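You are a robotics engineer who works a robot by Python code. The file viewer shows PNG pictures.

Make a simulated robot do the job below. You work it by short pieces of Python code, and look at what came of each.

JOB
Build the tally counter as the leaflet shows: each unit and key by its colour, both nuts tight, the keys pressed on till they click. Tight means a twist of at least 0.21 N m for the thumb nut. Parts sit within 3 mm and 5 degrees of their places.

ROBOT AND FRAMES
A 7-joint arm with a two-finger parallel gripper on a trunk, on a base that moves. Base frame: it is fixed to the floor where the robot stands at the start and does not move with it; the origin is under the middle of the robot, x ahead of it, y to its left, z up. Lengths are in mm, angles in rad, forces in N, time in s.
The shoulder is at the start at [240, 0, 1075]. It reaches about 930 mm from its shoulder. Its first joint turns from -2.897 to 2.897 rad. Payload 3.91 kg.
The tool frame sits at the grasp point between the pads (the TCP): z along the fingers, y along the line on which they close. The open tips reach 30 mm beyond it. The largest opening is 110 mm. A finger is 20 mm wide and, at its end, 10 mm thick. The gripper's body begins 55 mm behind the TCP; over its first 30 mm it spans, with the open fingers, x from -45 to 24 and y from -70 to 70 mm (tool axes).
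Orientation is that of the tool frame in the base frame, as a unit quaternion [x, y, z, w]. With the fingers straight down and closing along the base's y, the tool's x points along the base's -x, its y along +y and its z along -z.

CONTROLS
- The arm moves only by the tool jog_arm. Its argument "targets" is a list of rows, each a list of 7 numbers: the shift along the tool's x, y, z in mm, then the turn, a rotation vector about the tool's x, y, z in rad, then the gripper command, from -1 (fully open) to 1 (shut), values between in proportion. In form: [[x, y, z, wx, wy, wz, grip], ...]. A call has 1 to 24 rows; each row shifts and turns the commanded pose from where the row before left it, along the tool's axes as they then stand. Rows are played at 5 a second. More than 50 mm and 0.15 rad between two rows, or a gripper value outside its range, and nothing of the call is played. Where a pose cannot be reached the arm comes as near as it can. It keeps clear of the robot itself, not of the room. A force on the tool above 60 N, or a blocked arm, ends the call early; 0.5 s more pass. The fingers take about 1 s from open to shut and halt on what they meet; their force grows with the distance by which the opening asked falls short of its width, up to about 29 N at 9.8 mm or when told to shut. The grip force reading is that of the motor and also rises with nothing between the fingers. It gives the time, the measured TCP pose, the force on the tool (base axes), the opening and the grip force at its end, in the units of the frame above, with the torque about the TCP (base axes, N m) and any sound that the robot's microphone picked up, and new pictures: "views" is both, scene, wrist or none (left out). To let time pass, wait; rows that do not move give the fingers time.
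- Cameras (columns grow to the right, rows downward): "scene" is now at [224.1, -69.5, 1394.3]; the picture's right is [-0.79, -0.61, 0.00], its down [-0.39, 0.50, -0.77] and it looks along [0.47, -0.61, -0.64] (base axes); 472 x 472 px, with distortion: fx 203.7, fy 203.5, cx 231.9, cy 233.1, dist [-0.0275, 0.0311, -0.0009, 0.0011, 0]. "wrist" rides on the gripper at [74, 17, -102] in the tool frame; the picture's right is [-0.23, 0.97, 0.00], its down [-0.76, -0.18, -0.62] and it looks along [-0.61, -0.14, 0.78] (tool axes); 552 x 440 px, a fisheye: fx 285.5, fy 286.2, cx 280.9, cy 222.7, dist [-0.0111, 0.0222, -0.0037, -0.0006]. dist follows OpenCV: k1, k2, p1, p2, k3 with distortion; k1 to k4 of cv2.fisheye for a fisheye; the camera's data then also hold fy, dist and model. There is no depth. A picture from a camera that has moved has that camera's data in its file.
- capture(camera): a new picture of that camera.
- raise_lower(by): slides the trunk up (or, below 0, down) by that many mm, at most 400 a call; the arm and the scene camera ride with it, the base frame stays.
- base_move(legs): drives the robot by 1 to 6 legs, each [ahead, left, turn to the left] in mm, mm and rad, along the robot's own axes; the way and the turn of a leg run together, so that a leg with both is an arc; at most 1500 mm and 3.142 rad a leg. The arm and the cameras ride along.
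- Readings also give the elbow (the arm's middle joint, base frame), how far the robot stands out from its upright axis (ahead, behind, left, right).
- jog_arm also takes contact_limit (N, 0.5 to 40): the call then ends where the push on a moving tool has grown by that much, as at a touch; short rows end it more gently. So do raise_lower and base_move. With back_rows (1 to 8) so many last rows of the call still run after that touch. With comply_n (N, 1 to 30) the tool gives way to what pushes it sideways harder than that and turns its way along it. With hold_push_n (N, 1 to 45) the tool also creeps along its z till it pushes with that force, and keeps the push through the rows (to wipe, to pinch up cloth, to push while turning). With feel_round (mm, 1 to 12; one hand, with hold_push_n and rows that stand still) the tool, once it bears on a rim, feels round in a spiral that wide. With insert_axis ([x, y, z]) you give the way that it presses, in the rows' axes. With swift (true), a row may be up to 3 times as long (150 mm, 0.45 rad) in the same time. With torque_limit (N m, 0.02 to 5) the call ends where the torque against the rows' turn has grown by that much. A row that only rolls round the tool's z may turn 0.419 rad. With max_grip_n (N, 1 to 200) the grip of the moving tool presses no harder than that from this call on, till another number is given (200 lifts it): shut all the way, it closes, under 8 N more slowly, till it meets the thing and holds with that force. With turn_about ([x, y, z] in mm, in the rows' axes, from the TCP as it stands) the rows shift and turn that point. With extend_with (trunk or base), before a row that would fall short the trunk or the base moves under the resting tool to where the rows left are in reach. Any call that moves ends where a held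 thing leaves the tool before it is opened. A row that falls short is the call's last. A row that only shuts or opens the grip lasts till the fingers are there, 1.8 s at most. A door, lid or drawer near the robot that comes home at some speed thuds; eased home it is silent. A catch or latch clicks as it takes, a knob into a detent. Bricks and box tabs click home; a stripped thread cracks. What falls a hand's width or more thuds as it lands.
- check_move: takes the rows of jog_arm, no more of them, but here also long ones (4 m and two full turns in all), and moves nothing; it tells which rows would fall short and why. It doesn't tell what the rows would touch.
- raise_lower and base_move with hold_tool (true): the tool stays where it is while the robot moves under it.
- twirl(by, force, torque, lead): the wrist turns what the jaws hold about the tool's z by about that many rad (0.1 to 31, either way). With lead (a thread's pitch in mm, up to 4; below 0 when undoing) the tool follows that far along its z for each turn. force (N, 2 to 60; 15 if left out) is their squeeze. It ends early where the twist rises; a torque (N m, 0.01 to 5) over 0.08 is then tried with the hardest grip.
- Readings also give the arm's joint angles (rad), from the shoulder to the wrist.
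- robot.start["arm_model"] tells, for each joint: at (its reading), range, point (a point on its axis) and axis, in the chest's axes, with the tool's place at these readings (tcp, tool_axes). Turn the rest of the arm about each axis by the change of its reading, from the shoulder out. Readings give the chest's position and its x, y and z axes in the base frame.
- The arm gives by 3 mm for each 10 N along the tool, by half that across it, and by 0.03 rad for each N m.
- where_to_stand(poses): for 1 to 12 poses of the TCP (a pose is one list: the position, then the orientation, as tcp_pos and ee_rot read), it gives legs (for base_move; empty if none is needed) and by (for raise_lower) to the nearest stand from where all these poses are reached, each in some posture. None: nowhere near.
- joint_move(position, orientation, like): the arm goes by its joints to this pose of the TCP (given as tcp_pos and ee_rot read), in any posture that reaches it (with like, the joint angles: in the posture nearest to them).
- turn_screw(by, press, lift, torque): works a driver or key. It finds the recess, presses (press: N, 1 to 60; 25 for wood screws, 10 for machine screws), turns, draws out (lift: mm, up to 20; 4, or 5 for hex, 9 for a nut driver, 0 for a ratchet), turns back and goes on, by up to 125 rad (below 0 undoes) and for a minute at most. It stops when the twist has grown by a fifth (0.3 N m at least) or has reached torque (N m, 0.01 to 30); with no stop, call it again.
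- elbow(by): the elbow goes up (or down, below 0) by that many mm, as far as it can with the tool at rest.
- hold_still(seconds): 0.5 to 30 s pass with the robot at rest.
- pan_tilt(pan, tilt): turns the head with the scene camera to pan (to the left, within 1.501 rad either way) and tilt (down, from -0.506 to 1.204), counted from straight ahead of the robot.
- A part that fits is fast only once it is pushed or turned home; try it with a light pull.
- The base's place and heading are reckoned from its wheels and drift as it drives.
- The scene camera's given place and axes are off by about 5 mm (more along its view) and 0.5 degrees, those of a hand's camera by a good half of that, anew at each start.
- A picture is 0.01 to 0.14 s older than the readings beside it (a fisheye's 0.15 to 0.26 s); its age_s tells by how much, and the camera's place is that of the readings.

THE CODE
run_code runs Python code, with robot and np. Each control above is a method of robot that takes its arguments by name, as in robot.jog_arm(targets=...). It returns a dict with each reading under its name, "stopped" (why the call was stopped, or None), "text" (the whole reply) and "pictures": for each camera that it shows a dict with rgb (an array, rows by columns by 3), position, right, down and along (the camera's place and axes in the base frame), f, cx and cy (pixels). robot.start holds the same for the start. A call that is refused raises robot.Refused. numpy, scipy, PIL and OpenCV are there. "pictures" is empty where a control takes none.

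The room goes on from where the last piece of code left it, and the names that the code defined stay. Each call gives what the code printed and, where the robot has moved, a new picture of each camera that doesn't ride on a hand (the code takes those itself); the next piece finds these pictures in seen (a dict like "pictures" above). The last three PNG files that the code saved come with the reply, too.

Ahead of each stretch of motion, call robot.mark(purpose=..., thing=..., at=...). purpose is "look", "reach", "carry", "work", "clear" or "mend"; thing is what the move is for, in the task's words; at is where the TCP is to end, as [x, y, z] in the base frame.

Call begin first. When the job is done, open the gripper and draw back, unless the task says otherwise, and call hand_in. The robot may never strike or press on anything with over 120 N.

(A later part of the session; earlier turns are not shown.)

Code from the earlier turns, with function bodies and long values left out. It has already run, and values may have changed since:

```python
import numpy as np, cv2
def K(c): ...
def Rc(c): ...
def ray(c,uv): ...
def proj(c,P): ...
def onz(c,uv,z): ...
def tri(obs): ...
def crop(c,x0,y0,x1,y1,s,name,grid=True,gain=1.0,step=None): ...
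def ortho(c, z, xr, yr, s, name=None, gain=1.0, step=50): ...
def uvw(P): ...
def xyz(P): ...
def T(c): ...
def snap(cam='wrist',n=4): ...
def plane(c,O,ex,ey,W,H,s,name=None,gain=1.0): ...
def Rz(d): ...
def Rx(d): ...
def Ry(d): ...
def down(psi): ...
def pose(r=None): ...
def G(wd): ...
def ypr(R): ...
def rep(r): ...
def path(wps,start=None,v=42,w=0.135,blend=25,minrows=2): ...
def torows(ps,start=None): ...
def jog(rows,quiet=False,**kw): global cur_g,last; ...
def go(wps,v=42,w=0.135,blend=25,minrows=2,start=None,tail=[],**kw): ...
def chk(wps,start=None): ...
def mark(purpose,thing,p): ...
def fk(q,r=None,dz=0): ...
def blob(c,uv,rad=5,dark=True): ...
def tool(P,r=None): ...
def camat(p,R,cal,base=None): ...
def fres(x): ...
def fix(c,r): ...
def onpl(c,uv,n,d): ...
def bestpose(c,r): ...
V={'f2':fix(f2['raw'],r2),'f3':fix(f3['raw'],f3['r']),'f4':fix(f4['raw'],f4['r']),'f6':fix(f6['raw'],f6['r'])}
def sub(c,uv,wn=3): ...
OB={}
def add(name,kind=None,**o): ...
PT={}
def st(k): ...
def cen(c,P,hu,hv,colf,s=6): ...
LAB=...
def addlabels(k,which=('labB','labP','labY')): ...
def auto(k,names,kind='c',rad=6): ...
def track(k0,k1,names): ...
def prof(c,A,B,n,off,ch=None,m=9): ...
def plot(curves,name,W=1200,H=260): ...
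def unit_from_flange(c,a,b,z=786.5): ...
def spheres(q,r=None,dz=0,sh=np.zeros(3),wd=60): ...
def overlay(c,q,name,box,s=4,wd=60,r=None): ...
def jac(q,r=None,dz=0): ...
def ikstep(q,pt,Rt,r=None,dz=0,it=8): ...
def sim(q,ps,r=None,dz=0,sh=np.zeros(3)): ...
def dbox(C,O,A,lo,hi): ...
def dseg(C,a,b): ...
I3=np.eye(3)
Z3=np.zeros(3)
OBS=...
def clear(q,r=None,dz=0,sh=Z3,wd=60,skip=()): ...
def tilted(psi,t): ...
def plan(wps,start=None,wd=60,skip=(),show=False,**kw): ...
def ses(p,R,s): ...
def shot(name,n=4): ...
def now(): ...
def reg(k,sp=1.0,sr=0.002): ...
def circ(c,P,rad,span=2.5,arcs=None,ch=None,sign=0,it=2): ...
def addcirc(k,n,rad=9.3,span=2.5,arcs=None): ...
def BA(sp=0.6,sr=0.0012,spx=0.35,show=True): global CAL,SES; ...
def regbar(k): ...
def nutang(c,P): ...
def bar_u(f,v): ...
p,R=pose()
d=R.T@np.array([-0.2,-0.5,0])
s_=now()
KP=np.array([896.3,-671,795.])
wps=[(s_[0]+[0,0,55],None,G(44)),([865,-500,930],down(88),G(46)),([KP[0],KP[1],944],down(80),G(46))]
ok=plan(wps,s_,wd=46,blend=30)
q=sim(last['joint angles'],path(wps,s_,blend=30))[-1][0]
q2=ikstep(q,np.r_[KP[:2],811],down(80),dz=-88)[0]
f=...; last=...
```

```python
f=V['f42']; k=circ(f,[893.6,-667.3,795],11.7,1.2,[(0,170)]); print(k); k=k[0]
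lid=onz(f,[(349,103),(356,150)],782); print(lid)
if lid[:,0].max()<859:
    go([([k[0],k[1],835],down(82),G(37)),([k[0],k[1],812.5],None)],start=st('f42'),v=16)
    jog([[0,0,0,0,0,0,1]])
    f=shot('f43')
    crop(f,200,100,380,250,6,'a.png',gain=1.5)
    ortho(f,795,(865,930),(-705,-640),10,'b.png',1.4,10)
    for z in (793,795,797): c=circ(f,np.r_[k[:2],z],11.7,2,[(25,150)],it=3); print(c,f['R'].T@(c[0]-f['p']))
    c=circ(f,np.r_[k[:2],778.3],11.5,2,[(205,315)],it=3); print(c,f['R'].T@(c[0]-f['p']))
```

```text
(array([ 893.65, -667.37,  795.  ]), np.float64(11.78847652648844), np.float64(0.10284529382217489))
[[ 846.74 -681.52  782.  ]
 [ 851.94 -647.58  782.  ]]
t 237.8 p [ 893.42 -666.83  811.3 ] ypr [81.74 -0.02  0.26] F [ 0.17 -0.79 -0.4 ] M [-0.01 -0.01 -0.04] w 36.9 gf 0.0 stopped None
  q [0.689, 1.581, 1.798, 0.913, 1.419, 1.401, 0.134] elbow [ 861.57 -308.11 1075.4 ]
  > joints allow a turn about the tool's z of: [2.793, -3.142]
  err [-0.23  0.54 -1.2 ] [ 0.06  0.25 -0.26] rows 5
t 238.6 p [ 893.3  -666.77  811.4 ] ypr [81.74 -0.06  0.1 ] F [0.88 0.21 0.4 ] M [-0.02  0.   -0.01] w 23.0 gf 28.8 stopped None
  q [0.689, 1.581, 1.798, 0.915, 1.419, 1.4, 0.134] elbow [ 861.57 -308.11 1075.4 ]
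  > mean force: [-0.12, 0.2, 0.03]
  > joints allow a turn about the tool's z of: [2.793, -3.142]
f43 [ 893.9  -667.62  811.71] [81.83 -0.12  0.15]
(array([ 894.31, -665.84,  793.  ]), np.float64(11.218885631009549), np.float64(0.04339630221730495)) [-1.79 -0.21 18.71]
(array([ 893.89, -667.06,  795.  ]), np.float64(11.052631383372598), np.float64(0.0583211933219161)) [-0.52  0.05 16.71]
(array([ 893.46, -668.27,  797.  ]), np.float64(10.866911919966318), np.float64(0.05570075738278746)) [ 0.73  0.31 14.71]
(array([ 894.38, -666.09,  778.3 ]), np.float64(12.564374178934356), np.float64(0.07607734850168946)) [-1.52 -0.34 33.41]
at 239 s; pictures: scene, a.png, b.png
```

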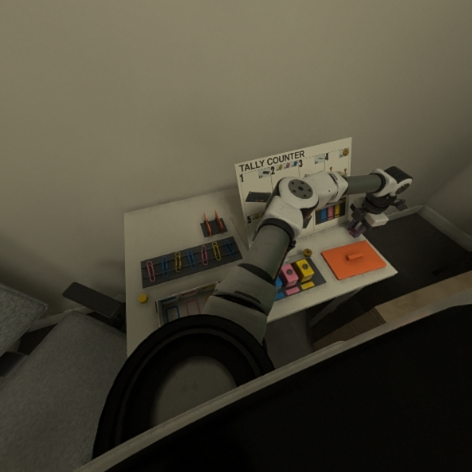

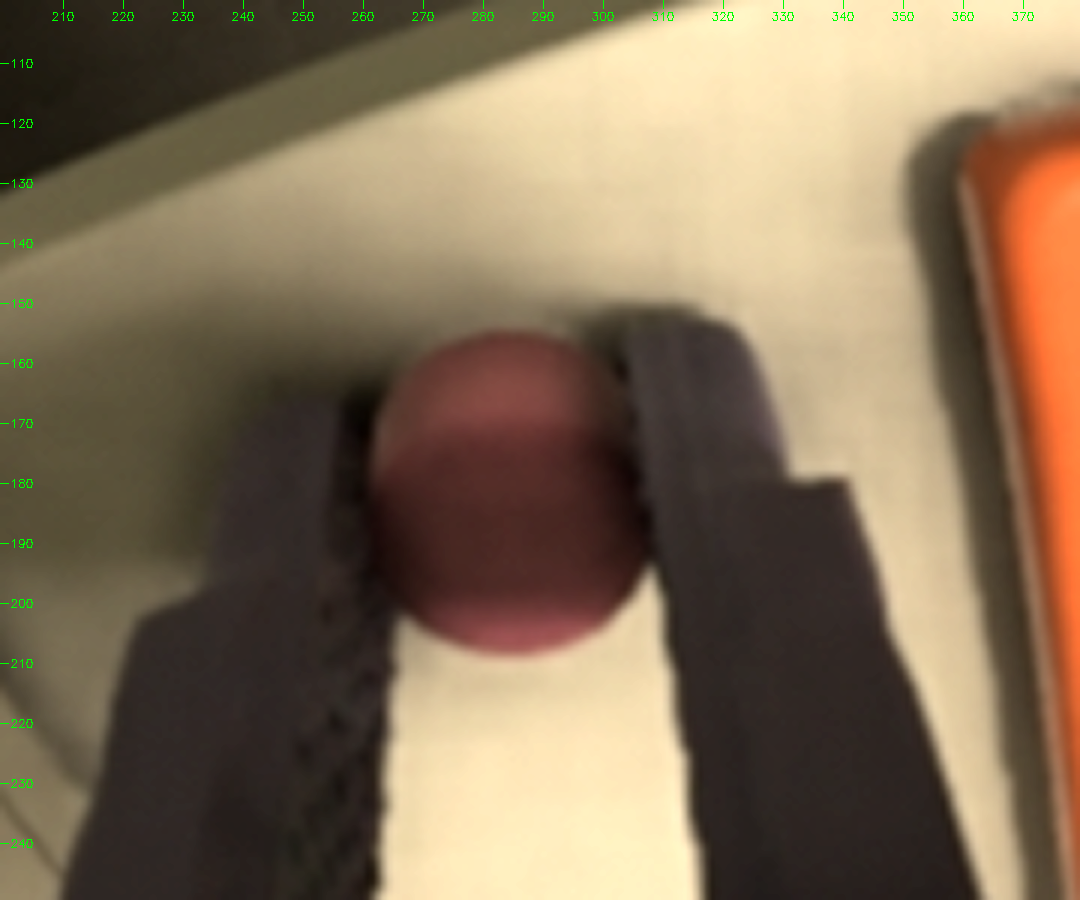

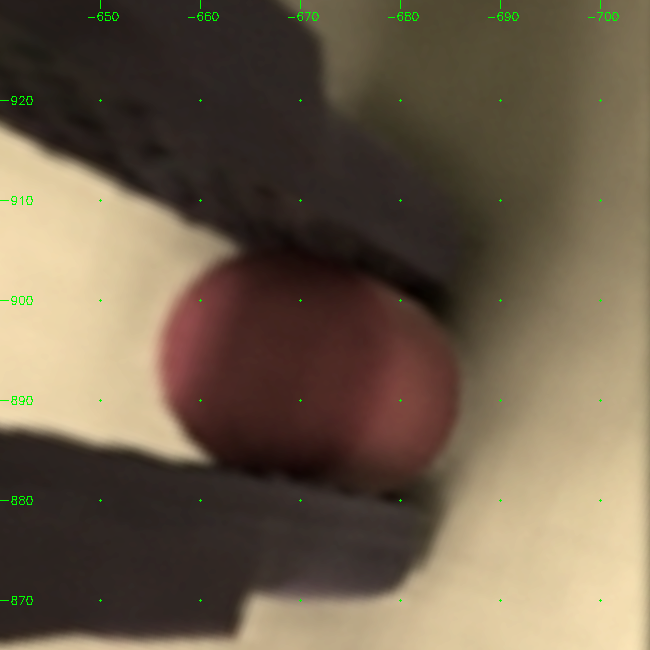

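```python
keyT=np.array([-0.6,0,33.4]); SP=PT['stemP'].copy()
wps=[([893.9,-667.6,860],None),([870,-620,905],None),([815,-400,925],None),([SP[0],SP[1]-0.6,922],None),([SP[0],SP[1]-0.6,902],down(82))]
if plan(wps+[([SP[0],SP[1]-0.6,872],None)],st('f43'),wd=24,blend=25):
    mark('carry','pink key',[SP[0],SP[1],873])
    go(wps,start=st('f43'),blend=25,tail=[[0,0,0,0,0,0,1]]*3)
    f=shot('f44')
    crop(f,0,0,552,440,2,'a.png',gain=1.4)
    ortho(f,839,(785,835),(-410,-315),12,'b.png',1.6,5)
    print(f['p']+f['R']@keyT, circ(f,SP,9.3,2,[(170,360)],it=3),circ(f,PT['stemY'],9.3,2,it=3))
```

```text
rows 13 min clear {'leaf': (40, 'finger'), 'gusset': (114, 'fork'), 'wall': (273, 'fore0'), 'rack': (211, 'body'), 'box': (165, 'body'), 'units': (-7, 'finger'), 'lid': (11, 'finger'), 'table': (89, 'carr')} 
 joint margin [2.17 0.28 0.78 0.24 1.4  0.53 2.62] end [-0.2   1.83  1.69  2.33  1.46  1.31 -0.38]
every row is in reach
t 241.7 p [ 808.82 -340.99  902.  ] ypr [82.25  0.    0.  ] F [ 0.29 -0.53  0.1 ] M [ 0.02  0.02 -0.01] w 23.0 gf 28.6 stopped None
  q [-0.213, 1.864, 1.607, 2.325, 1.379, 1.346, -0.368] elbow [ 948.84  -15.67 1184.3 ]
  > mean force: [0.03, 0.12, -0.03]
  > joints allow a turn about the tool's z of: [3.316, -2.618]
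  err [-0.21 -0.1   0.  ] [0.   0.   0.25] rows 15
f44 [ 808.57 -342.34  902.25] [82.3  -0.01 -0.03]
[ 808.67 -341.75  868.85] (array([ 808.43, -341.02,  838.99]), np.float64(8.626565086206696), np.float64(0.06188155049610611)) (array([ 808.94, -392.32,  839.09]), np.float64(9.162244612402649), np.float64(0.06982816927978064))
at 242 s; pictures: scene, a.png, b.png
```

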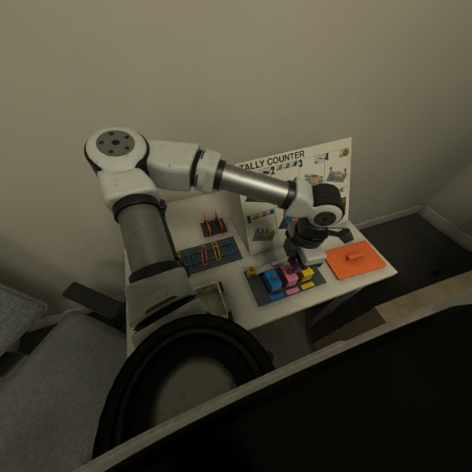

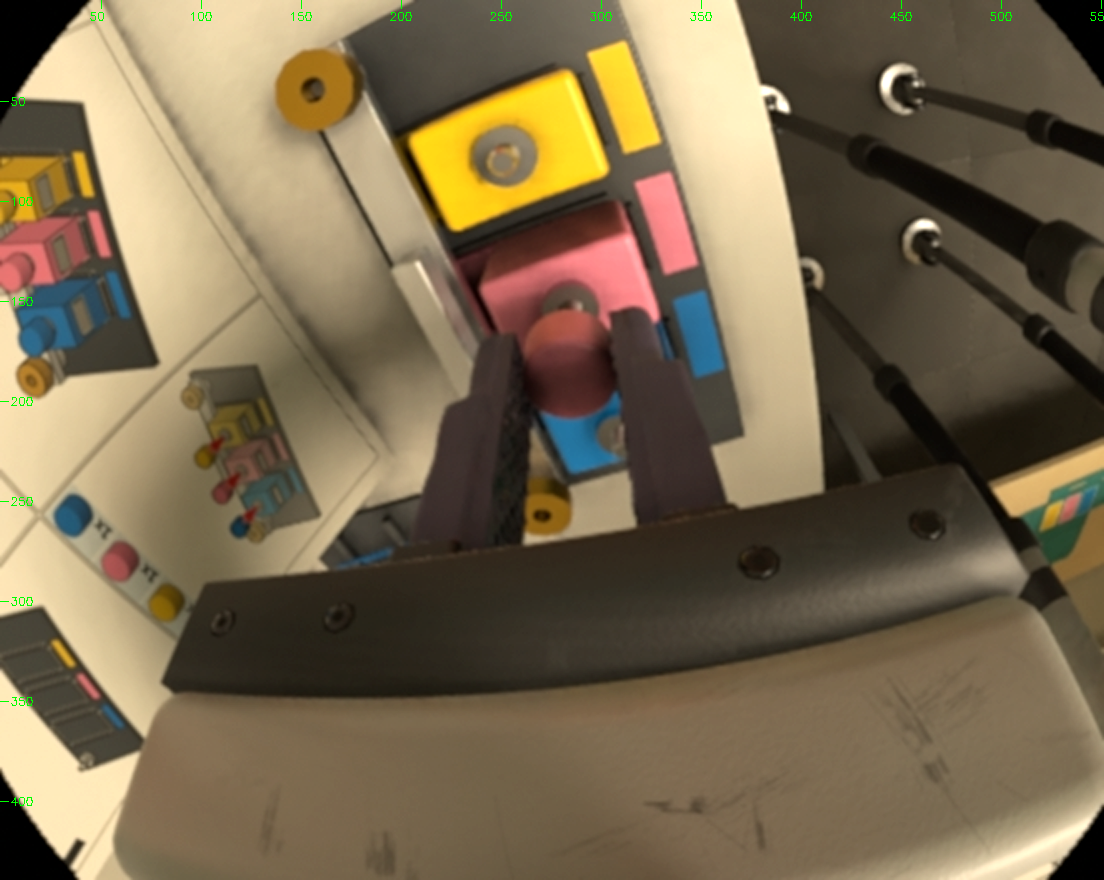

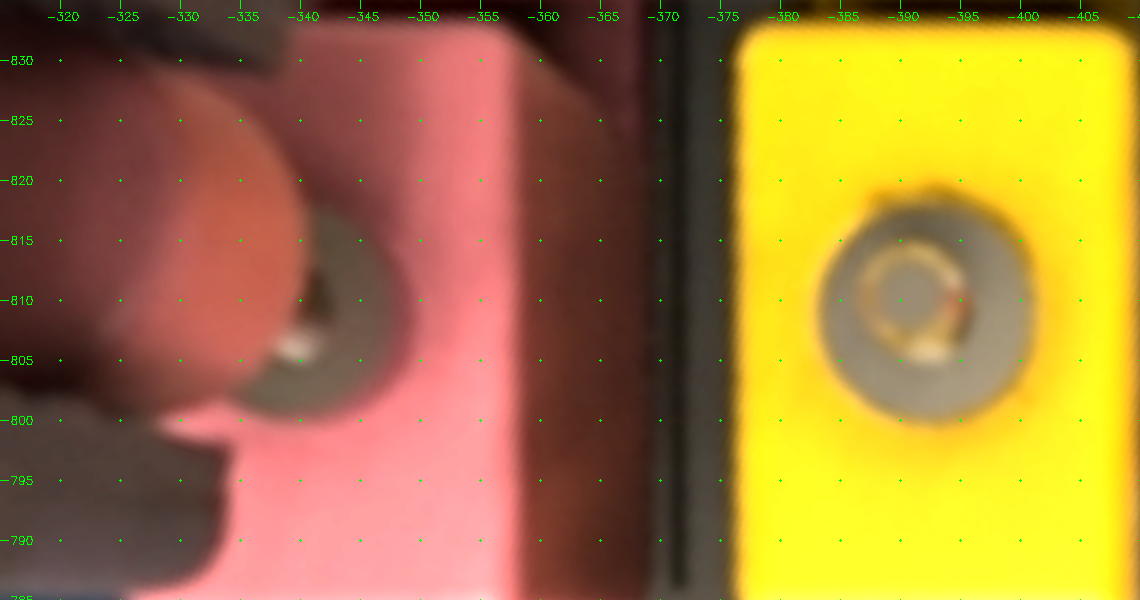

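```python
for n in LAB: LAB[n]=(PT[n].copy(),LAB[n][1])
addlabels('f44'); addcirc('f44','stemY'); add('plFL','c',f44=(372,217)); f=reg('f44')
kb=f['p']+f['R']@keyT; print(kb,SP,circ(f,SP,9.2,0.8,[(165,345)]))
g=f['p']+(SP-kb)*[1,1,0]; print(g)
ps=[(np.array([g[0],g[1],z]),down(82.3),1.0) for z in (899,894,890,887,885,883.5,882,880.5,879,877.5,876,874.5,873,871.5,870)]
jog(torows(ps,st('f44')),contact_limit=6)
f=shot('f45')
crop(f,200,100,380,250,6,'a.png',gain=1.6)
```

```text
stemY [ 808.94 -392.32  839.09] 9.16 0.06
reg f44 [ 808.85 -343.15  901.77] [82.28  0.04 -0.05] d [ 0.27 -0.81 -0.48] res 0.27
[ 808.95 -342.59  868.37] [ 809.02 -340.29  838.99] (array([ 808.63, -342.1 ,  838.99]), np.float64(8.590194205492816), np.float64(0.06642969505442409))
[ 808.92 -340.86  901.77]
t 245.3 p [ 809.35 -339.21  872.6 ] ypr [82.25 -0.14 -0.22] F [ 0.02 -0.95  0.9 ] M [ 0.01 -0.06  0.02] w 23.0 gf 28.8 stopped stopped in row 15: the force on the tool changed by as much as was asked; the commanded pose now lies on the row's line, as far along as the tool got
  q [-0.201, 1.834, 1.684, 2.337, 1.457, 1.311, -0.391] elbow [ 950.71  -17.66 1169.3 ]
  > joints allow a turn about the tool's z of: [3.316, -2.618]
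  > heard: snap
  > stopped in row 15: the force on the tool changed by as much as was asked; the commanded pose now lies on the row's line, as far along as the tool got
f45 [ 808.93 -339.96  873.54] [82.34 -0.1  -0.16]
at 245 s; pictures: scene, a.png
```

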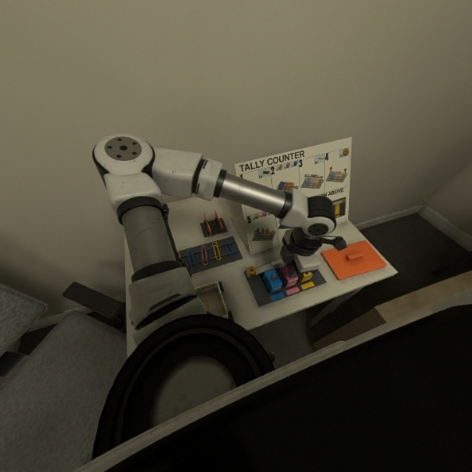

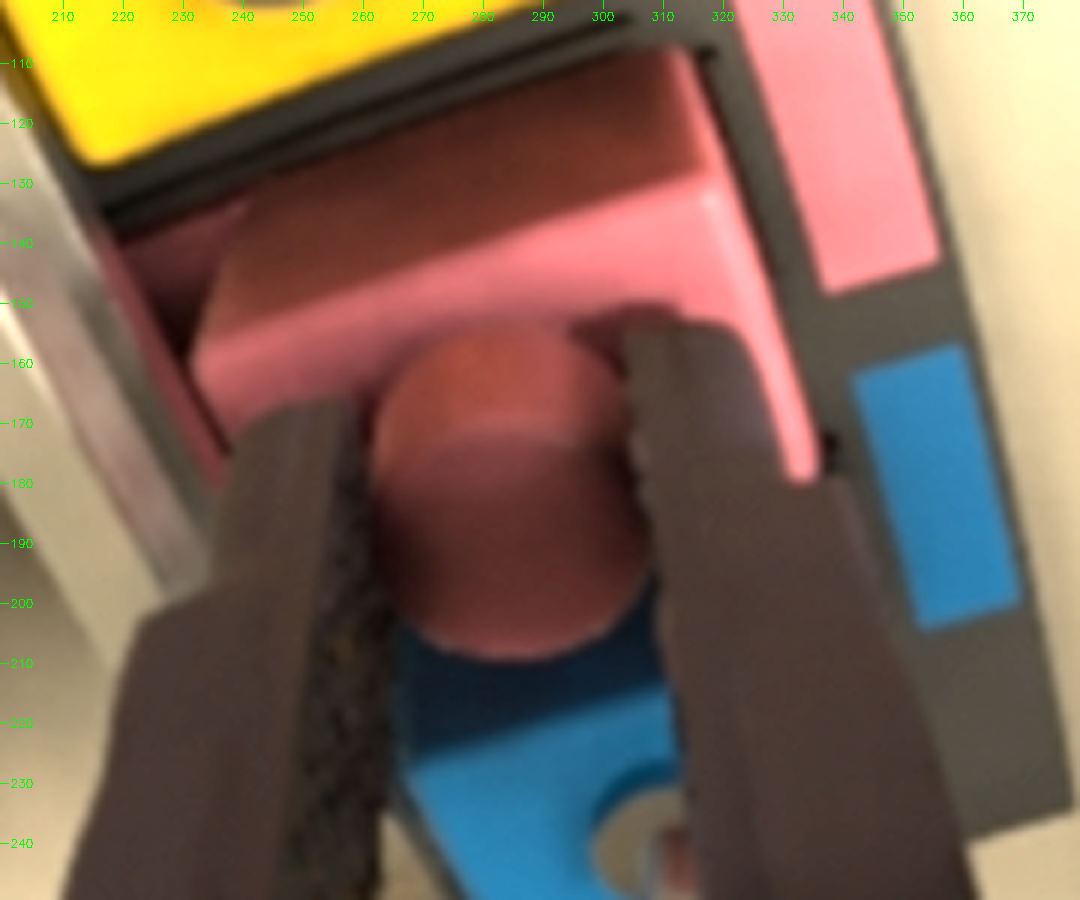

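```python
mark('work','pink key',[SP[0],SP[1],873])
jog([[0,0,0,0,0,0,1]]*4,hold_push_n=10)
jog([[0,0,-1.2,0,0,0,1]]*2+[[0,0,-0.8,0,0,0,1]]*2+[[0,0,0,0,0,0,1]]*3)
```

```text
t 246.2 p [ 809.23 -339.15  872.6 ] ypr [82.25  0.02 -0.26] F [-0.91 -1.91 10.5 ] M [ 0.05 -0.07  0.02] w 23.0 gf 29.3 stopped None
  q [-0.202, 1.833, 1.686, 2.337, 1.461, 1.307, -0.389] elbow [ 952.82  -16.7  1169.  ]
  > mean force: [-1.17, -1.49, 8.65]
  > joints allow a turn about the tool's z of: [3.316, -2.618]
t 247.7 p [ 809.23 -339.15  872.6 ] ypr [82.25  0.02 -0.26] F [ 1.61 -1.55 -0.3 ] M [-0.   -0.11  0.02] w 23.0 gf 28.9 stopped None
  q [-0.202, 1.834, 1.684, 2.339, 1.461, 1.309, -0.393] elbow [ 948.    -19.58 1169.7 ]
  > mean force: [1.02, -2.57, 0.02]
  > joints allow a turn about the tool's z of: [3.316, -2.618]
at 248 s; pictures: scene
```

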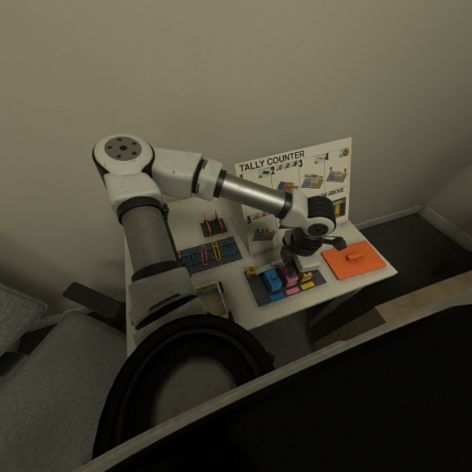

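```python
jog([[0,0,-0.7,0,0,0,1],[0,0,-0.6,0,0,0,1]]+[[0,0,0,0,0,0,1]]*3)
```

```text
t 248.8 p [ 809.51 -339.05  872.8 ] ypr [82.25  0.22 -0.14] F [ 0.85 -2.99 -2.8 ] M [-0.1  -0.02 -0.03] w 23.0 gf 28.8 stopped None
  q [-0.206, 1.833, 1.682, 2.339, 1.457, 1.307, -0.387] elbow [ 952.3   -16.46 1166.7 ]
  > mean force: [-1.01, -2.54, -1.96]
  > joints allow a turn about the tool's z of: [3.316, -2.618]
at 249 s; pictures: scene
```

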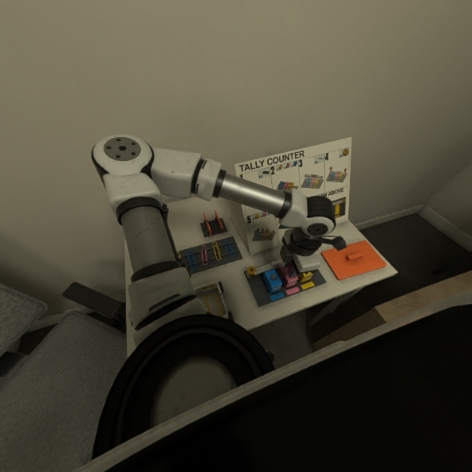

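```python
mark('clear','pink key',[SP[0],SP[1],915])
jog([[0,0,0.8,0,0,0,1],[0,0,0,0,0,0,G(38)]])
s_=now(); KY=np.array([891.6,86.8,795.])
wps=[(s_[0]+[0,0,42],None),([880,-250,922],down(76)),([935,-70,915],down(62)),([905,75,895],down(52)),([KY[0],KY[1],858],down(50),G(42))]
if plan(wps+[([KY[0],KY[1],812],None)],s_,wd=40,blend=30):
    mark('reach','yellow key',[KY[0],KY[1],812])
    go(wps,start=s_,blend=30,tail=[[0,0,0,0,0,0,G(42)]]*3)
    f=shot('f46')
    crop(f,0,0,552,440,2,'a.png',gain=1.4)
    ortho(f,794.5,(845,940),(40,135),9,'b.png',1.4,10)
```

```text
t 249.7 p [ 807.3 -337.6  873.9] ypr [82.25  0.22 -0.14] F [-0.7   0.49 -0.3 ] M [ 0.01  0.03 -0.06] w 37.5 gf 0.1 stopped None
  q [-0.206, 1.834, 1.681, 2.34, 1.456, 1.309, -0.391] elbow [ 948.65  -17.22 1168.9 ]
  > joints allow a turn about the tool's z of: [3.316, -2.618]
rows 16 min clear {'leaf': (73, 'finger'), 'gusset': (139, 'body'), 'wall': (276, 'fore0'), 'rack': (107, 'finger'), 'box': (20, 'finger'), 'units': (6, 'finger'), 'lid': (162, 'finger'), 'table': (73, 'carr')} 
 joint margin [1.21 0.29 0.79 0.16 1.15 0.5  1.48] end [-1.64  1.59  1.78  2.4   1.71  1.42  1.52]
every row is in reach
t 253.4 p [892.93  88.12 859.7 ] ypr [49.75 -0.01  0.47] F [-0.39 -0.99  0.3 ] M [ 0.03  0.01 -0.02] w 41.7 gf 0.1 stopped None
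  q [-1.648, 1.648, 1.646, 2.405, 1.578, 1.468, 1.529] elbow [ 606.1   306.15 1104.4 ]
  > mean force: [0.2, 0.22, -0.24]
  > joints allow a turn about the tool's z of: [1.396, -4.538]
  err [1.33 1.32 1.7 ] [ 0.31  0.36 -0.25] rows 18
f46 [893.69  86.3  859.69] [49.84 -0.11  0.33]
at 253 s; pictures: scene, a.png, b.png
```

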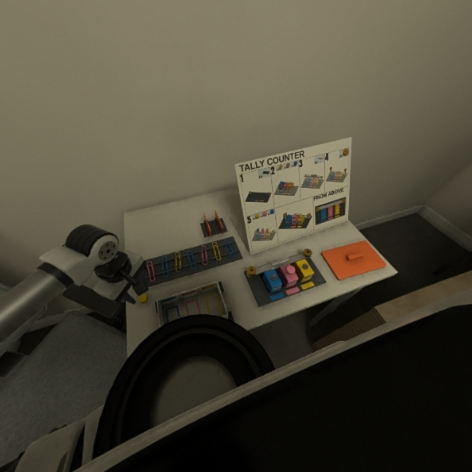

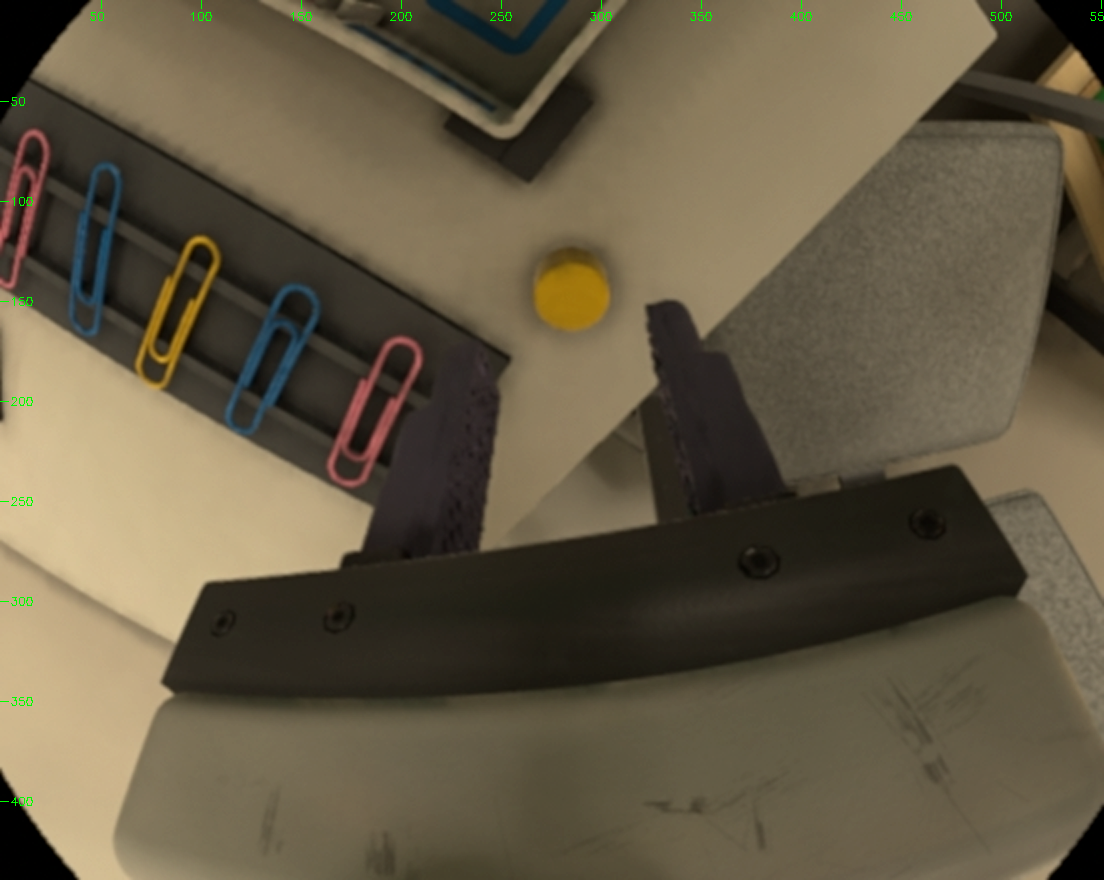

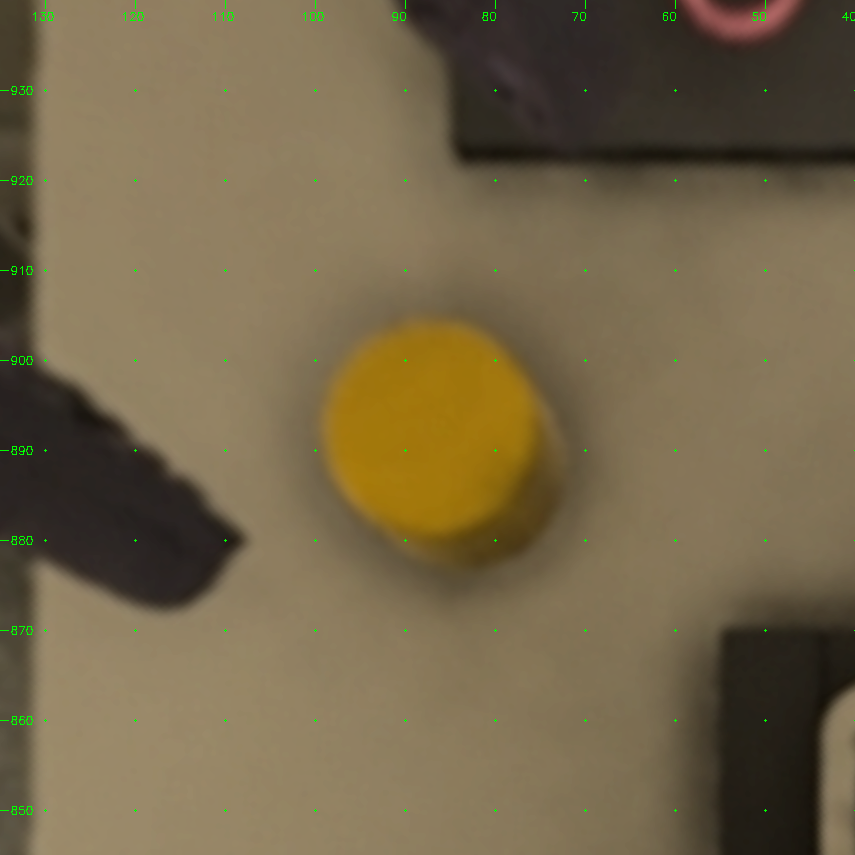

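```python
f=V['f46']; k=circ(f,[892.5,87.3,794.5],11.8,1.2); print(k); k=k[0]
go([([k[0],k[1],835],down(50),G(37)),([k[0],k[1],812.3],None)],start=st('f46'),v=16)
jog([[0,0,0,0,0,0,1]])
f=shot('f47')
crop(f,200,100,380,250,6,'c.png',gain=2)
c=circ(f,k,11.7,1.5,[(0,110),(180,290)],it=3); kt=f['R'].T@(c[0]-f['p']); print(c,kt)
keyT=np.array([kt[0],0,f['p'][2]-778.3]); SY=PT['stemY'].copy()
wps=[([k[0],k[1],868],None),([925,20,905],down(55)),([915,-160,920],down(68)),([835,-360,928],down(80)),([SY[0],SY[1],924],down(82)),([SY[0],SY[1],902],None)]
if abs(last['gripper_width']-23)<1.5 and plan(wps+[([SY[0],SY[1],873],None)],st('f47'),wd=24,blend=25):
    mark('carry','yellow key',[SY[0],SY[1],873])
    go(wps,start=st('f47'),blend=25,tail=[[0,0,0,0,0,0,1]]*3)
    f=shot('f48'); addlabels('f48',['labY']); auto('f48',['plFR'])
    crop(f,0,0,552,440,2,'a.png',gain=1.4)
    ortho(f,839,(785,835),(-430,-335),12,'b.png',1.6,5)
    print(f['p']+f['R']@keyT, circ(f,SY,9.2,1.5,[(170,350)],it=3))
```

```text
(array([892.33,  86.72, 794.5 ]), np.float64(11.419556759090883), np.float64(0.16715156325431746))
t 254.8 p [892.05  87.92 809.4 ] ypr [49.75  0.2  -0.3 ] F [0.06 0.13 0.3 ] M [ 0.02 -0.02  0.02] w 37.2 gf 0.1 stopped None
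  q [-1.648, 1.592, 1.784, 2.391, 1.71, 1.405, 1.531] elbow [ 606.04  302.42 1077.6 ]
  > joints allow a turn about the tool's z of: [1.396, -4.712]
  err [-0.28  1.2  -2.9 ] [-0.35 -0.1  -0.25] rows 5
t 255.6 p [892.17  87.86 809.4 ] ypr [49.75  0.2  -0.3 ] F [ 0.53  0.61 -0.2 ] M [-0.01  0.02  0.02] w 23.0 gf 29.0 stopped None
  q [-1.648, 1.592, 1.784, 2.391, 1.71, 1.405, 1.531] elbow [ 606.04  302.42 1077.6 ]
  > mean force: [0.0, 0.26, 0.22]
  > joints allow a turn about the tool's z of: [1.396, -4.712]
f47 [891.94  86.91 810.36] [49.86  0.17 -0.3 ]
(array([891.52,  86.39, 794.5 ]), np.float64(11.795862967338321), np.float64(0.1262478786154677)) [ 0.63  0.07 15.86]
rows 17 min clear {'leaf': (82, 'finger'), 'gusset': (132, 'body'), 'wall': (270, 'fore0'), 'rack': (115, 'finger'), 'box': (18, 'finger'), 'units': (-7, 'finger'), 'lid': (107, 'finger'), 'table': (88, 'carr')} 
 joint margin [1.21 0.29 0.83 0.14 1.2  0.5  1.47] end [-0.05  1.82  1.7   2.19  1.44  1.32 -0.39]
every row is in reach
t 259.7 p [ 810.08 -391.35  902.  ] ypr [81.74 -0.02  0.26] F [-0.95 -0.02 -0.5 ] M [ 0.   -0.01  0.03] w 23.0 gf 28.6 stopped None
  q [-0.066, 1.868, 1.642, 2.183, 1.361, 1.342, -0.36] elbow [ 949.33  -68.64 1183.3 ]
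  > mean force: [0.14, 0.56, -0.5]
  > joints allow a turn about the tool's z of: [3.316, -2.618]
  err [0.96 1.76 0.  ] [ 0.06  0.25 -0.26] rows 20
f48 [ 810.34 -393.07  902.16] [81.88  0.01  0.25]
[ 810.11 -393.68  870.1 ] (array([ 809.23, -392.32,  839.09]), np.float64(8.664142854321927), np.float64(0.08266065250642818))
at 260 s; pictures: scene, c.png, a.png, b.png
```

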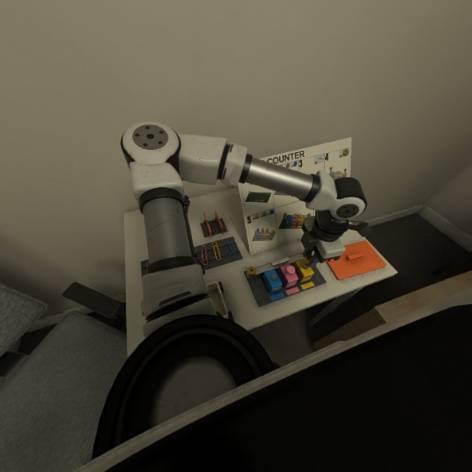

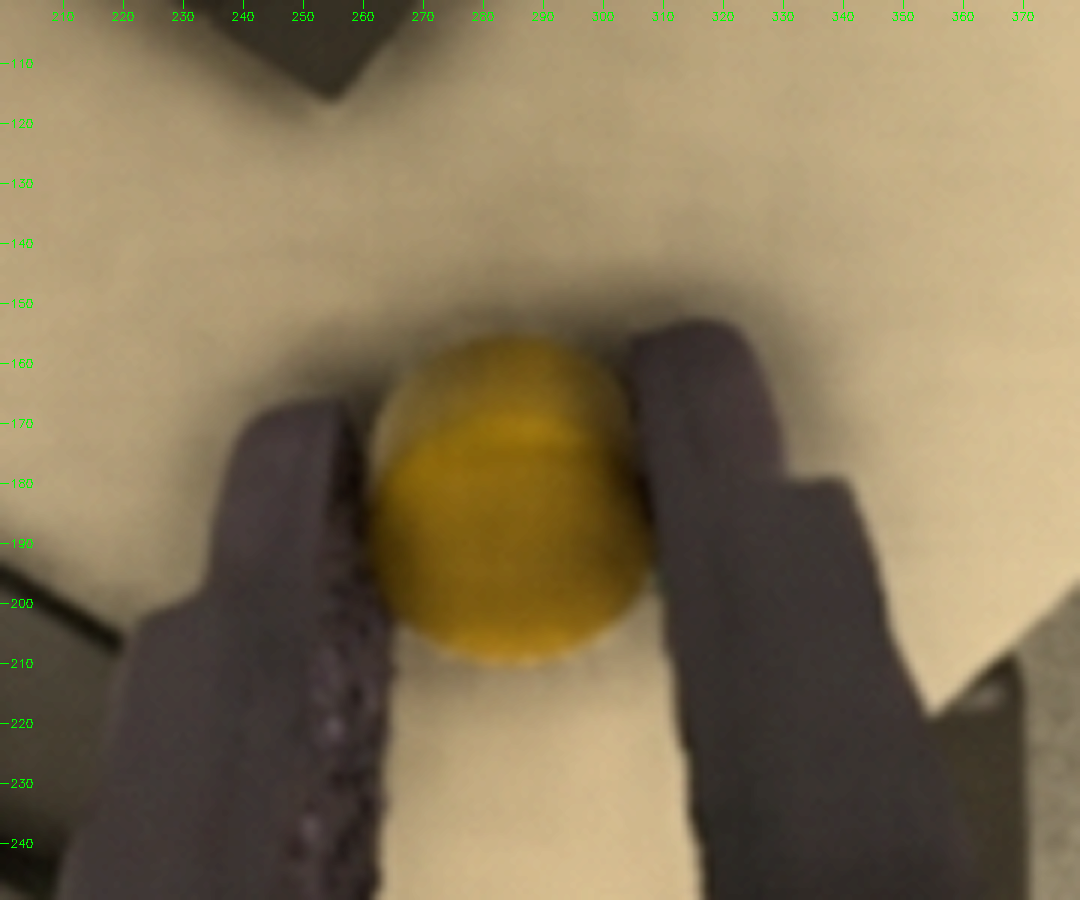

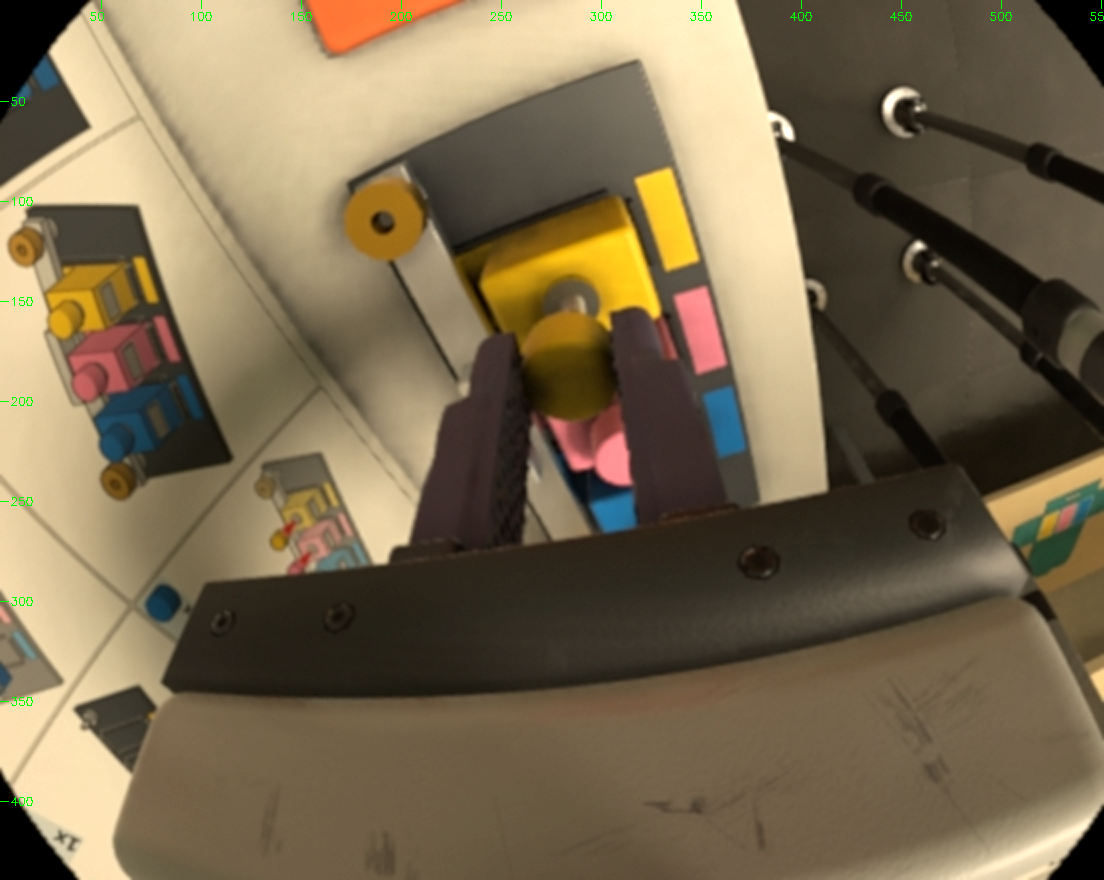

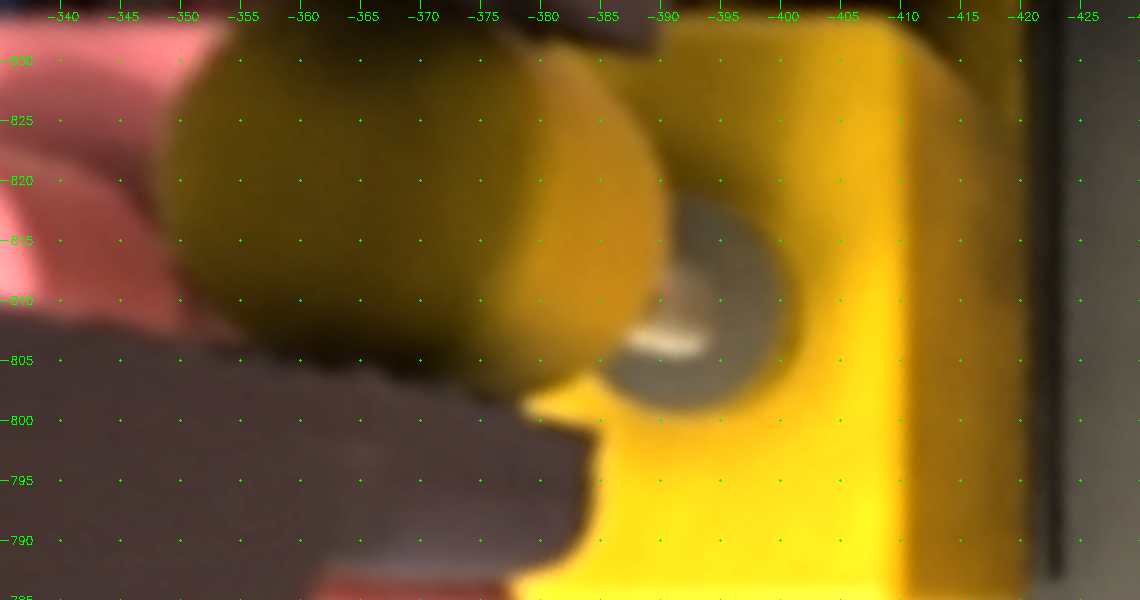

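```python
addlabels('f48',['labY','labP']); f=reg('f48'); keyT=np.array([-0.2,0,32.])
kb=f['p']+f['R']@keyT; print(kb,SY,circ(f,SY,9.2,1.2,[(170,350)]))
g=f['p']+(SY+[0,-0.3,0]-kb)*[1,1,0]; print(g-f['p'])
mark('work','yellow key',[SY[0],SY[1],871])
ps=[(np.array([g[0],g[1],z]),down(82),1.0) for z in (899,894,889,885.5,883,881,879,877,875,873.5,872,870.5,869,867.5)]
jog(torows(ps,st('f48')),contact_limit=10)
f=shot('f49')
crop(f,200,100,380,250,6,'a.png',gain=1.6)
```

```text
reg f48 [ 809.89 -393.28  899.33] [81.89  0.01  0.25] d [-0.45 -0.21 -2.83] res 0.99
[ 809.78 -393.07  867.33] [ 809.12 -393.11  839.09] (array([ 808.68, -393.39,  839.09]), np.float64(8.891285770524052), np.float64(0.13727432836593678))
[-0.66 -0.34  0.  ]
t 262.7 p [ 808.97 -390.9   871.8 ] ypr [82.25  0.06 -0.1 ] F [-3.6   1.17  6.4 ] M [0.03 0.1  0.04] w 23.0 gf 29.0 stopped None
  q [-0.047, 1.836, 1.716, 2.194, 1.438, 1.3, -0.394] elbow [ 954.26  -73.58 1170.8 ]
  > joints allow a turn about the tool's z of: [3.316, -2.618]
  > heard: snap
f49 [ 809.16 -392.33  872.08] [82.34  0.11 -0.14]
at 263 s; pictures: scene, a.png
```

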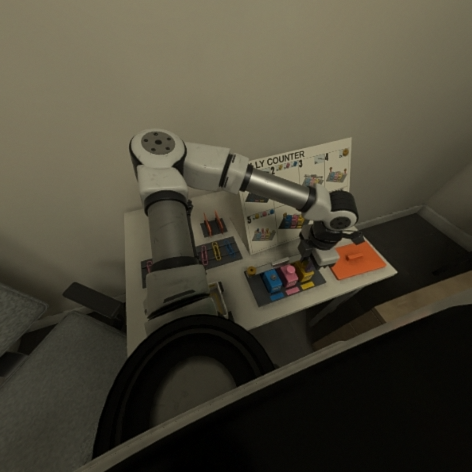

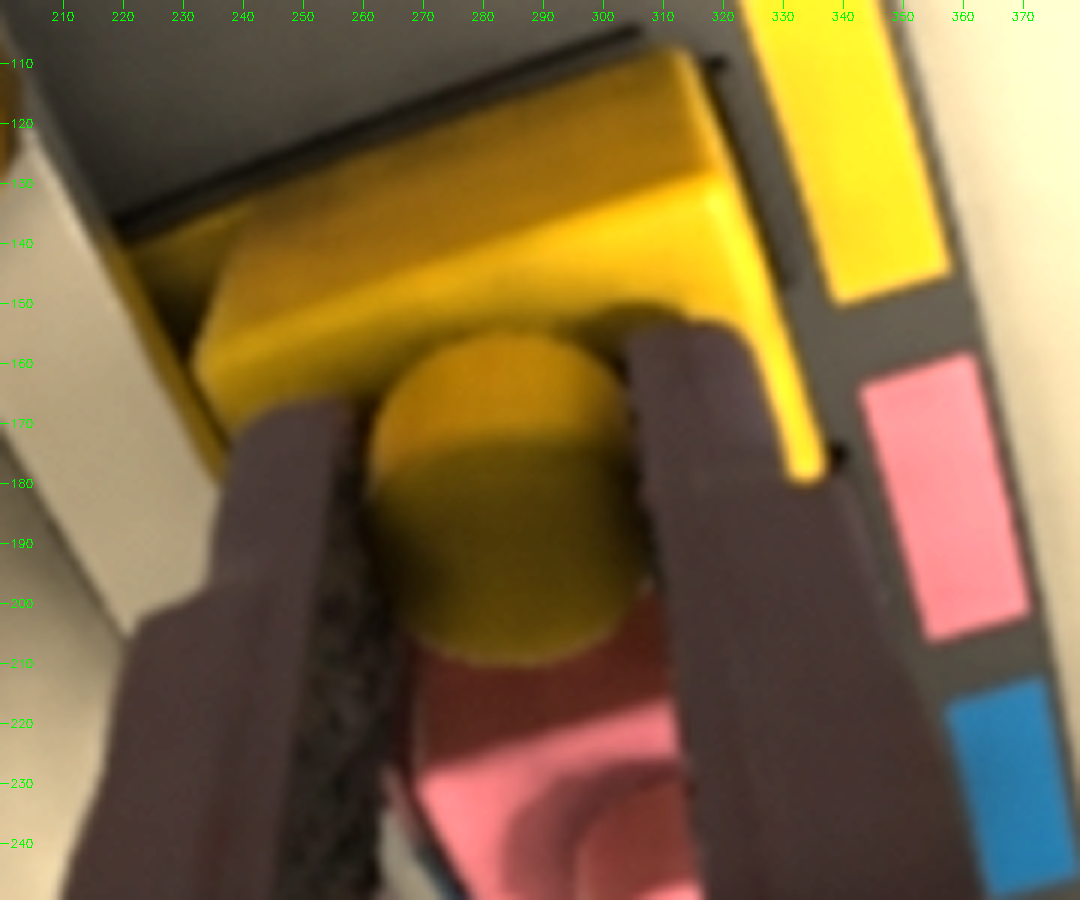

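```python
for n in OB: OB[n].pop('f48',None)
jog([[0,0,-1.2,0,0,0,1]]*2+[[0,0,-0.8,0,0,0,1]]*2+[[0,0,0,0,0,0,1]]*3)
KB=np.array([1176.3,-473.3,794.3])
for k in('f17','f18','f19'): print(circ(V[k],KB,11.6,1.5))
OBS['units']=lambda C:np.minimum(np.minimum(dbox(C,Z3,I3,[783,-411,780],[836,-271,834]),dbox(C,Z3,I3,[797,-405,780],[822,-328,856])),dbox(C,Z3,I3,[844,-454,780],[874,-228,824]))
q0=np.array(V['f17']['r']['joint angles'])
for psi in (75,82,90):
  for t in (42,48,54):
    R=tilted(psi,t); P=np.array([KB[0],KB[1],790])-R[:,2]*24
    q,e=ikstep(q0,P,R,it=30); c=clear(q,wd=38); print(psi,t,q,{k:v for k,v in c.items() if v[0]<65})
q0=np.array(last['joint angles'])
for psi in (60,82,100):
  for t in (42,48):
    R=tilted(psi,t); P=np.array([809.5,-288,851])-R[:,2]*24
    q,e=sim(q0,path([(P,R)],now()))[-1]; c=clear(q,wd=38); print('place',psi,t,q,{k:v for k,v in c.items() if v[0]<65})
```

```text
t 264.2 p [ 809.41 -390.95  872.2 ] ypr [82.31  0.2   0.12] F [-2.64  0.87 -2.6 ] M [0.01 0.15 0.  ] w 23.0 gf 28.9 stopped None
  q [-0.049, 1.834, 1.714, 2.192, 1.433, 1.302, -0.391] elbow [ 950.8   -70.67 1167.9 ]
  > mean force: [-2.71, 1.42, -2.27]
  > joints allow a turn about the tool's z of: [3.316, -2.618]
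(array([1176.71, -473.43,  794.3 ]), np.float64(11.204318253078785), np.float64(0.170451718279085))
(array([1176.6 , -473.31,  794.3 ]), np.float64(11.336298708714118), np.float64(0.15807125014414147))
(array([1176.07, -473.15,  794.3 ]), np.float64(11.413214936072396), np.float64(0.12293385658748868))
75 42 [-0.03  1.31  1.43  0.91  1.2   1.15  1.14] {'leaf': (44, 'tube'), 'gusset': (36, 'body'), 'wall': (30, 'wrist'), 'table': (44, 'body')}
75 48 [-0.05  1.26  1.38  0.9   1.16  1.13  1.22] {'leaf': (59, 'tube'), 'gusset': (32, 'body'), 'wall': (28, 'wrist'), 'table': (35, 'body')}
75 54 [-0.06  1.21  1.33  0.88  1.1   1.13  1.3 ] {'gusset': (29, 'body'), 'wall': (27, 'wrist'), 'rack': (58, 'fore0'), 'box': (59, 'elbow'), 'table': (26, 'body')}
82 42 [-0.1   1.31  1.47  1.04  1.27  1.04  0.96] {'leaf': (42, 'tube'), 'gusset': (27, 'body'), 'wall': (45, 'body'), 'table': (44, 'body')}
82 48 [-0.12  1.25  1.42  1.04  1.23  1.01  1.04] {'leaf': (57, 'fork'), 'gusset': (23, 'body'), 'wall': (44, 'body'), 'table': (35, 'body')}
82 54 [-0.14  1.19  1.37  1.04  1.18  0.99  1.13] {'gusset': (19, 'body'), 'wall': (44, 'body'), 'rack': (52, 'fork'), 'box': (50, 'elbow'), 'table': (26, 'body')}
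90 42 [-0.15  1.31  1.51  1.16  1.36  0.93  0.74] {'leaf': (31, 'fork'), 'gusset': (18, 'body'), 'wall': (58, 'body'), 'table': (44, 'body')}
90 48 [-0.19  1.25  1.48  1.18  1.33  0.88  0.82] {'leaf': (39, 'fork'), 'gusset': (12, 'body'), 'wall': (58, 'body'), 'table': (35, 'body')}
90 54 [-0.22  1.18  1.43  1.19  1.29  0.84  0.91] {'leaf': (49, 'fork'), 'gusset': (6, 'body'), 'wall': (58, 'body'), 'rack': (48, 'fork'), 'box': (45, 'elbow'), 'table': (26, 'body')}
place 60 42 [-0.91  1.45  1.73  2.47  1.34  0.95  0.67] {'box': (52, 'body'), 'units': (9, 'finger')}
place 60 48 [-0.97  1.38  1.76  2.45  1.28  0.94  0.79] {'box': (42, 'body'), 'units': (9, 'finger')}
place 82 42 [-0.96  1.59  1.82  2.64  1.75  0.71  0.05] {'box': (55, 'body'), 'units': (9, 'finger')}
place 82 48 [-1.03  1.56  1.88  2.64  1.72  0.6   0.17] {'box': (44, 'body'), 'units': (9, 'finger')}
place 100 42 [-0.93  1.61  1.87  2.77  2.25  0.79 -0.63] {'box': (54, 'body'), 'units': (9, 'finger')}
place 100 48 [-1.03  1.55  1.95  2.77  2.36  0.7  -0.58] {'box': (44, 'body'), 'units': (9, 'finger')}
at 264 s; pictures: scene
```

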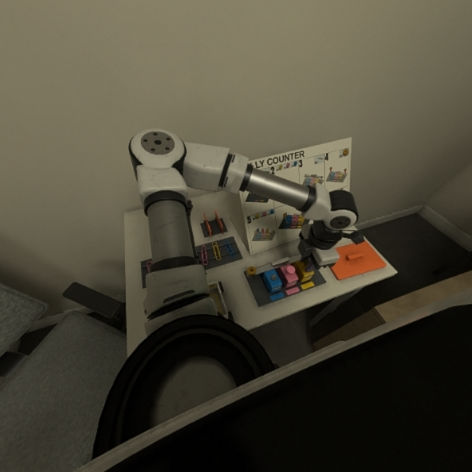

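```python
mark('clear','yellow key',[SY[0],SY[1],915])
jog([[0,0,0.8,0,0,0,1],[0,0,0,0,0,0,G(38)]])
s_=now(); psiK,tK=79,42; RK=tilted(psiK,tK); dirK=Rz(psiK)@[1,0,0]
gK=np.r_[KB[:2],787.8]-5.5*dirK-30*RK[:,2]; print(gK)
wps=[(s_[0]+[0,0,45],None),([850,-300,925],down(82)),([930,-150,925],tilted(82,8)),([1090,-130,915],tilted(82,30)),([1176,-230,885],tilted(84,44)),([1182,-340,858],tilted(82,44)),(gK+40*dirK+[0,0,32],RK,G(40))]
ok=plan(wps+[(gK,RK)],s_,wd=40,blend=35,show=True)
```

```text
t 265.0 p [ 809.13 -392.54  873.1 ] ypr [82.41 -0.35 -0.08] F [ 0.73 -0.27 -0.2 ] M [-0.01 -0.03  0.02] w 37.9 gf 0.1 stopped None
  q [-0.044, 1.838, 1.716, 2.185, 1.428, 1.307, -0.389] elbow [ 954.26  -75.06 1168.4 ]
  > joints allow a turn about the tool's z of: [3.316, -2.618]
[1179.08 -458.99  810.09]
[ 810.61 -392.8   888.58] [-0.05  1.86  1.68  2.18  1.39  1.33 -0.38] {'units': (5, 'finger')}
[ 813.47 -386.07  911.85] [-0.09  1.89  1.62  2.19  1.34  1.35 -0.36] {'units': (26, 'finger')}
[ 826.77 -354.73  920.6 ] [-0.2   1.9   1.58  2.25  1.32  1.36 -0.3 ] {'units': (34, 'finger')}
[ 842.59 -317.73  923.51] [-0.34  1.89  1.56  2.31  1.32  1.37 -0.23] {'units': (38, 'finger')}
[ 860.02 -281.4   924.93] [-0.48  1.88  1.53  2.35  1.32  1.36 -0.13] {}
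[ 878.95 -245.73  925.  ] [-0.63  1.85  1.51  2.38  1.33  1.36 -0.01] {}
[ 897.75 -210.47  925.  ] [-0.78  1.82  1.5   2.39  1.34  1.36  0.12] {}
[ 916.96 -175.13  924.98] [-0.91  1.78  1.49  2.38  1.34  1.36  0.26] {}
[ 943.43 -150.38  924.09] [-1.    1.73  1.49  2.32  1.33  1.36  0.4 ] {}
[ 982.14 -143.49  921.74] [-1.01  1.67  1.5   2.2   1.31  1.34  0.54] {}
[1022.13 -138.48  919.24] [-1.    1.61  1.5   2.07  1.28  1.33  0.68] {}
[1061.99 -133.83  916.68] [-0.97  1.55  1.49  1.92  1.24  1.33  0.8 ] {}
[1096.91 -141.22  911.88] [-0.92  1.49  1.48  1.78  1.21  1.32  0.89] {}
[1123.47 -168.93  903.32] [-0.83  1.45  1.48  1.68  1.2   1.28  0.93] {}
[1149.12 -198.79  894.37] [-0.75  1.4   1.47  1.56  1.19  1.25  0.96] {'rack': (42, 'finger')}
[1171.28 -230.05  885.31] [-0.66  1.37  1.45  1.45  1.17  1.21  1.  ] {'rack': (35, 'finger')}
[1177.96 -266.99  875.92] [-0.57  1.36  1.46  1.4   1.18  1.18  1.  ] {'wall': (47, 'body'), 'rack': (48, 'finger')}
[1180.15 -306.14  866.32] [-0.48  1.35  1.46  1.34  1.19  1.15  0.99] {'gusset': (48, 'finger'), 'wall': (44, 'body')}
[1182.34 -345.4   857.13] [-0.39  1.35  1.47  1.27  1.2   1.13  0.99] {'gusset': (38, 'finger'), 'wall': (41, 'body')}
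[1184.63 -384.88  848.98] [-0.27  1.35  1.47  1.18  1.2   1.12  1.  ] {'gusset': (41, 'body'), 'wall': (36, 'wrist')}
[1185.   -422.4   837.01] [-0.17  1.35  1.47  1.07  1.2   1.11  1.02] {'leaf': (45, 'fork'), 'gusset': (34, 'body'), 'wall': (34, 'wrist')}
[1181.48 -446.45  820.23] [-0.1   1.33  1.47  1.02  1.21  1.09  1.03] {'leaf': (47, 'tube'), 'gusset': (31, 'body'), 'wall': (37, 'wrist')}
[1179.08 -458.99  810.09] [-0.07  1.32  1.47  0.98  1.21  1.07  1.04] {'leaf': (42, 'tube'), 'gusset': (32, 'body'), 'wall': (40, 'wrist'), 'table': (47, 'body')}
rows 23 min clear {'leaf': (42, 'tube'), 'gusset': (31, 'body'), 'wall': (34, 'wrist'), 'rack': (35, 'finger'), 'box': (58, 'finger'), 'units': (5, 'finger'), 'lid': (116, 'finger'), 'table': (47, 'body')} 
 joint margin [1.85 0.27 0.89 0.18 1.47 0.64 1.96] end [-0.07  1.32  1.47  0.98  1.21  1.07  1.04]
every row is in reach
at 265 s; pictures: scene
```

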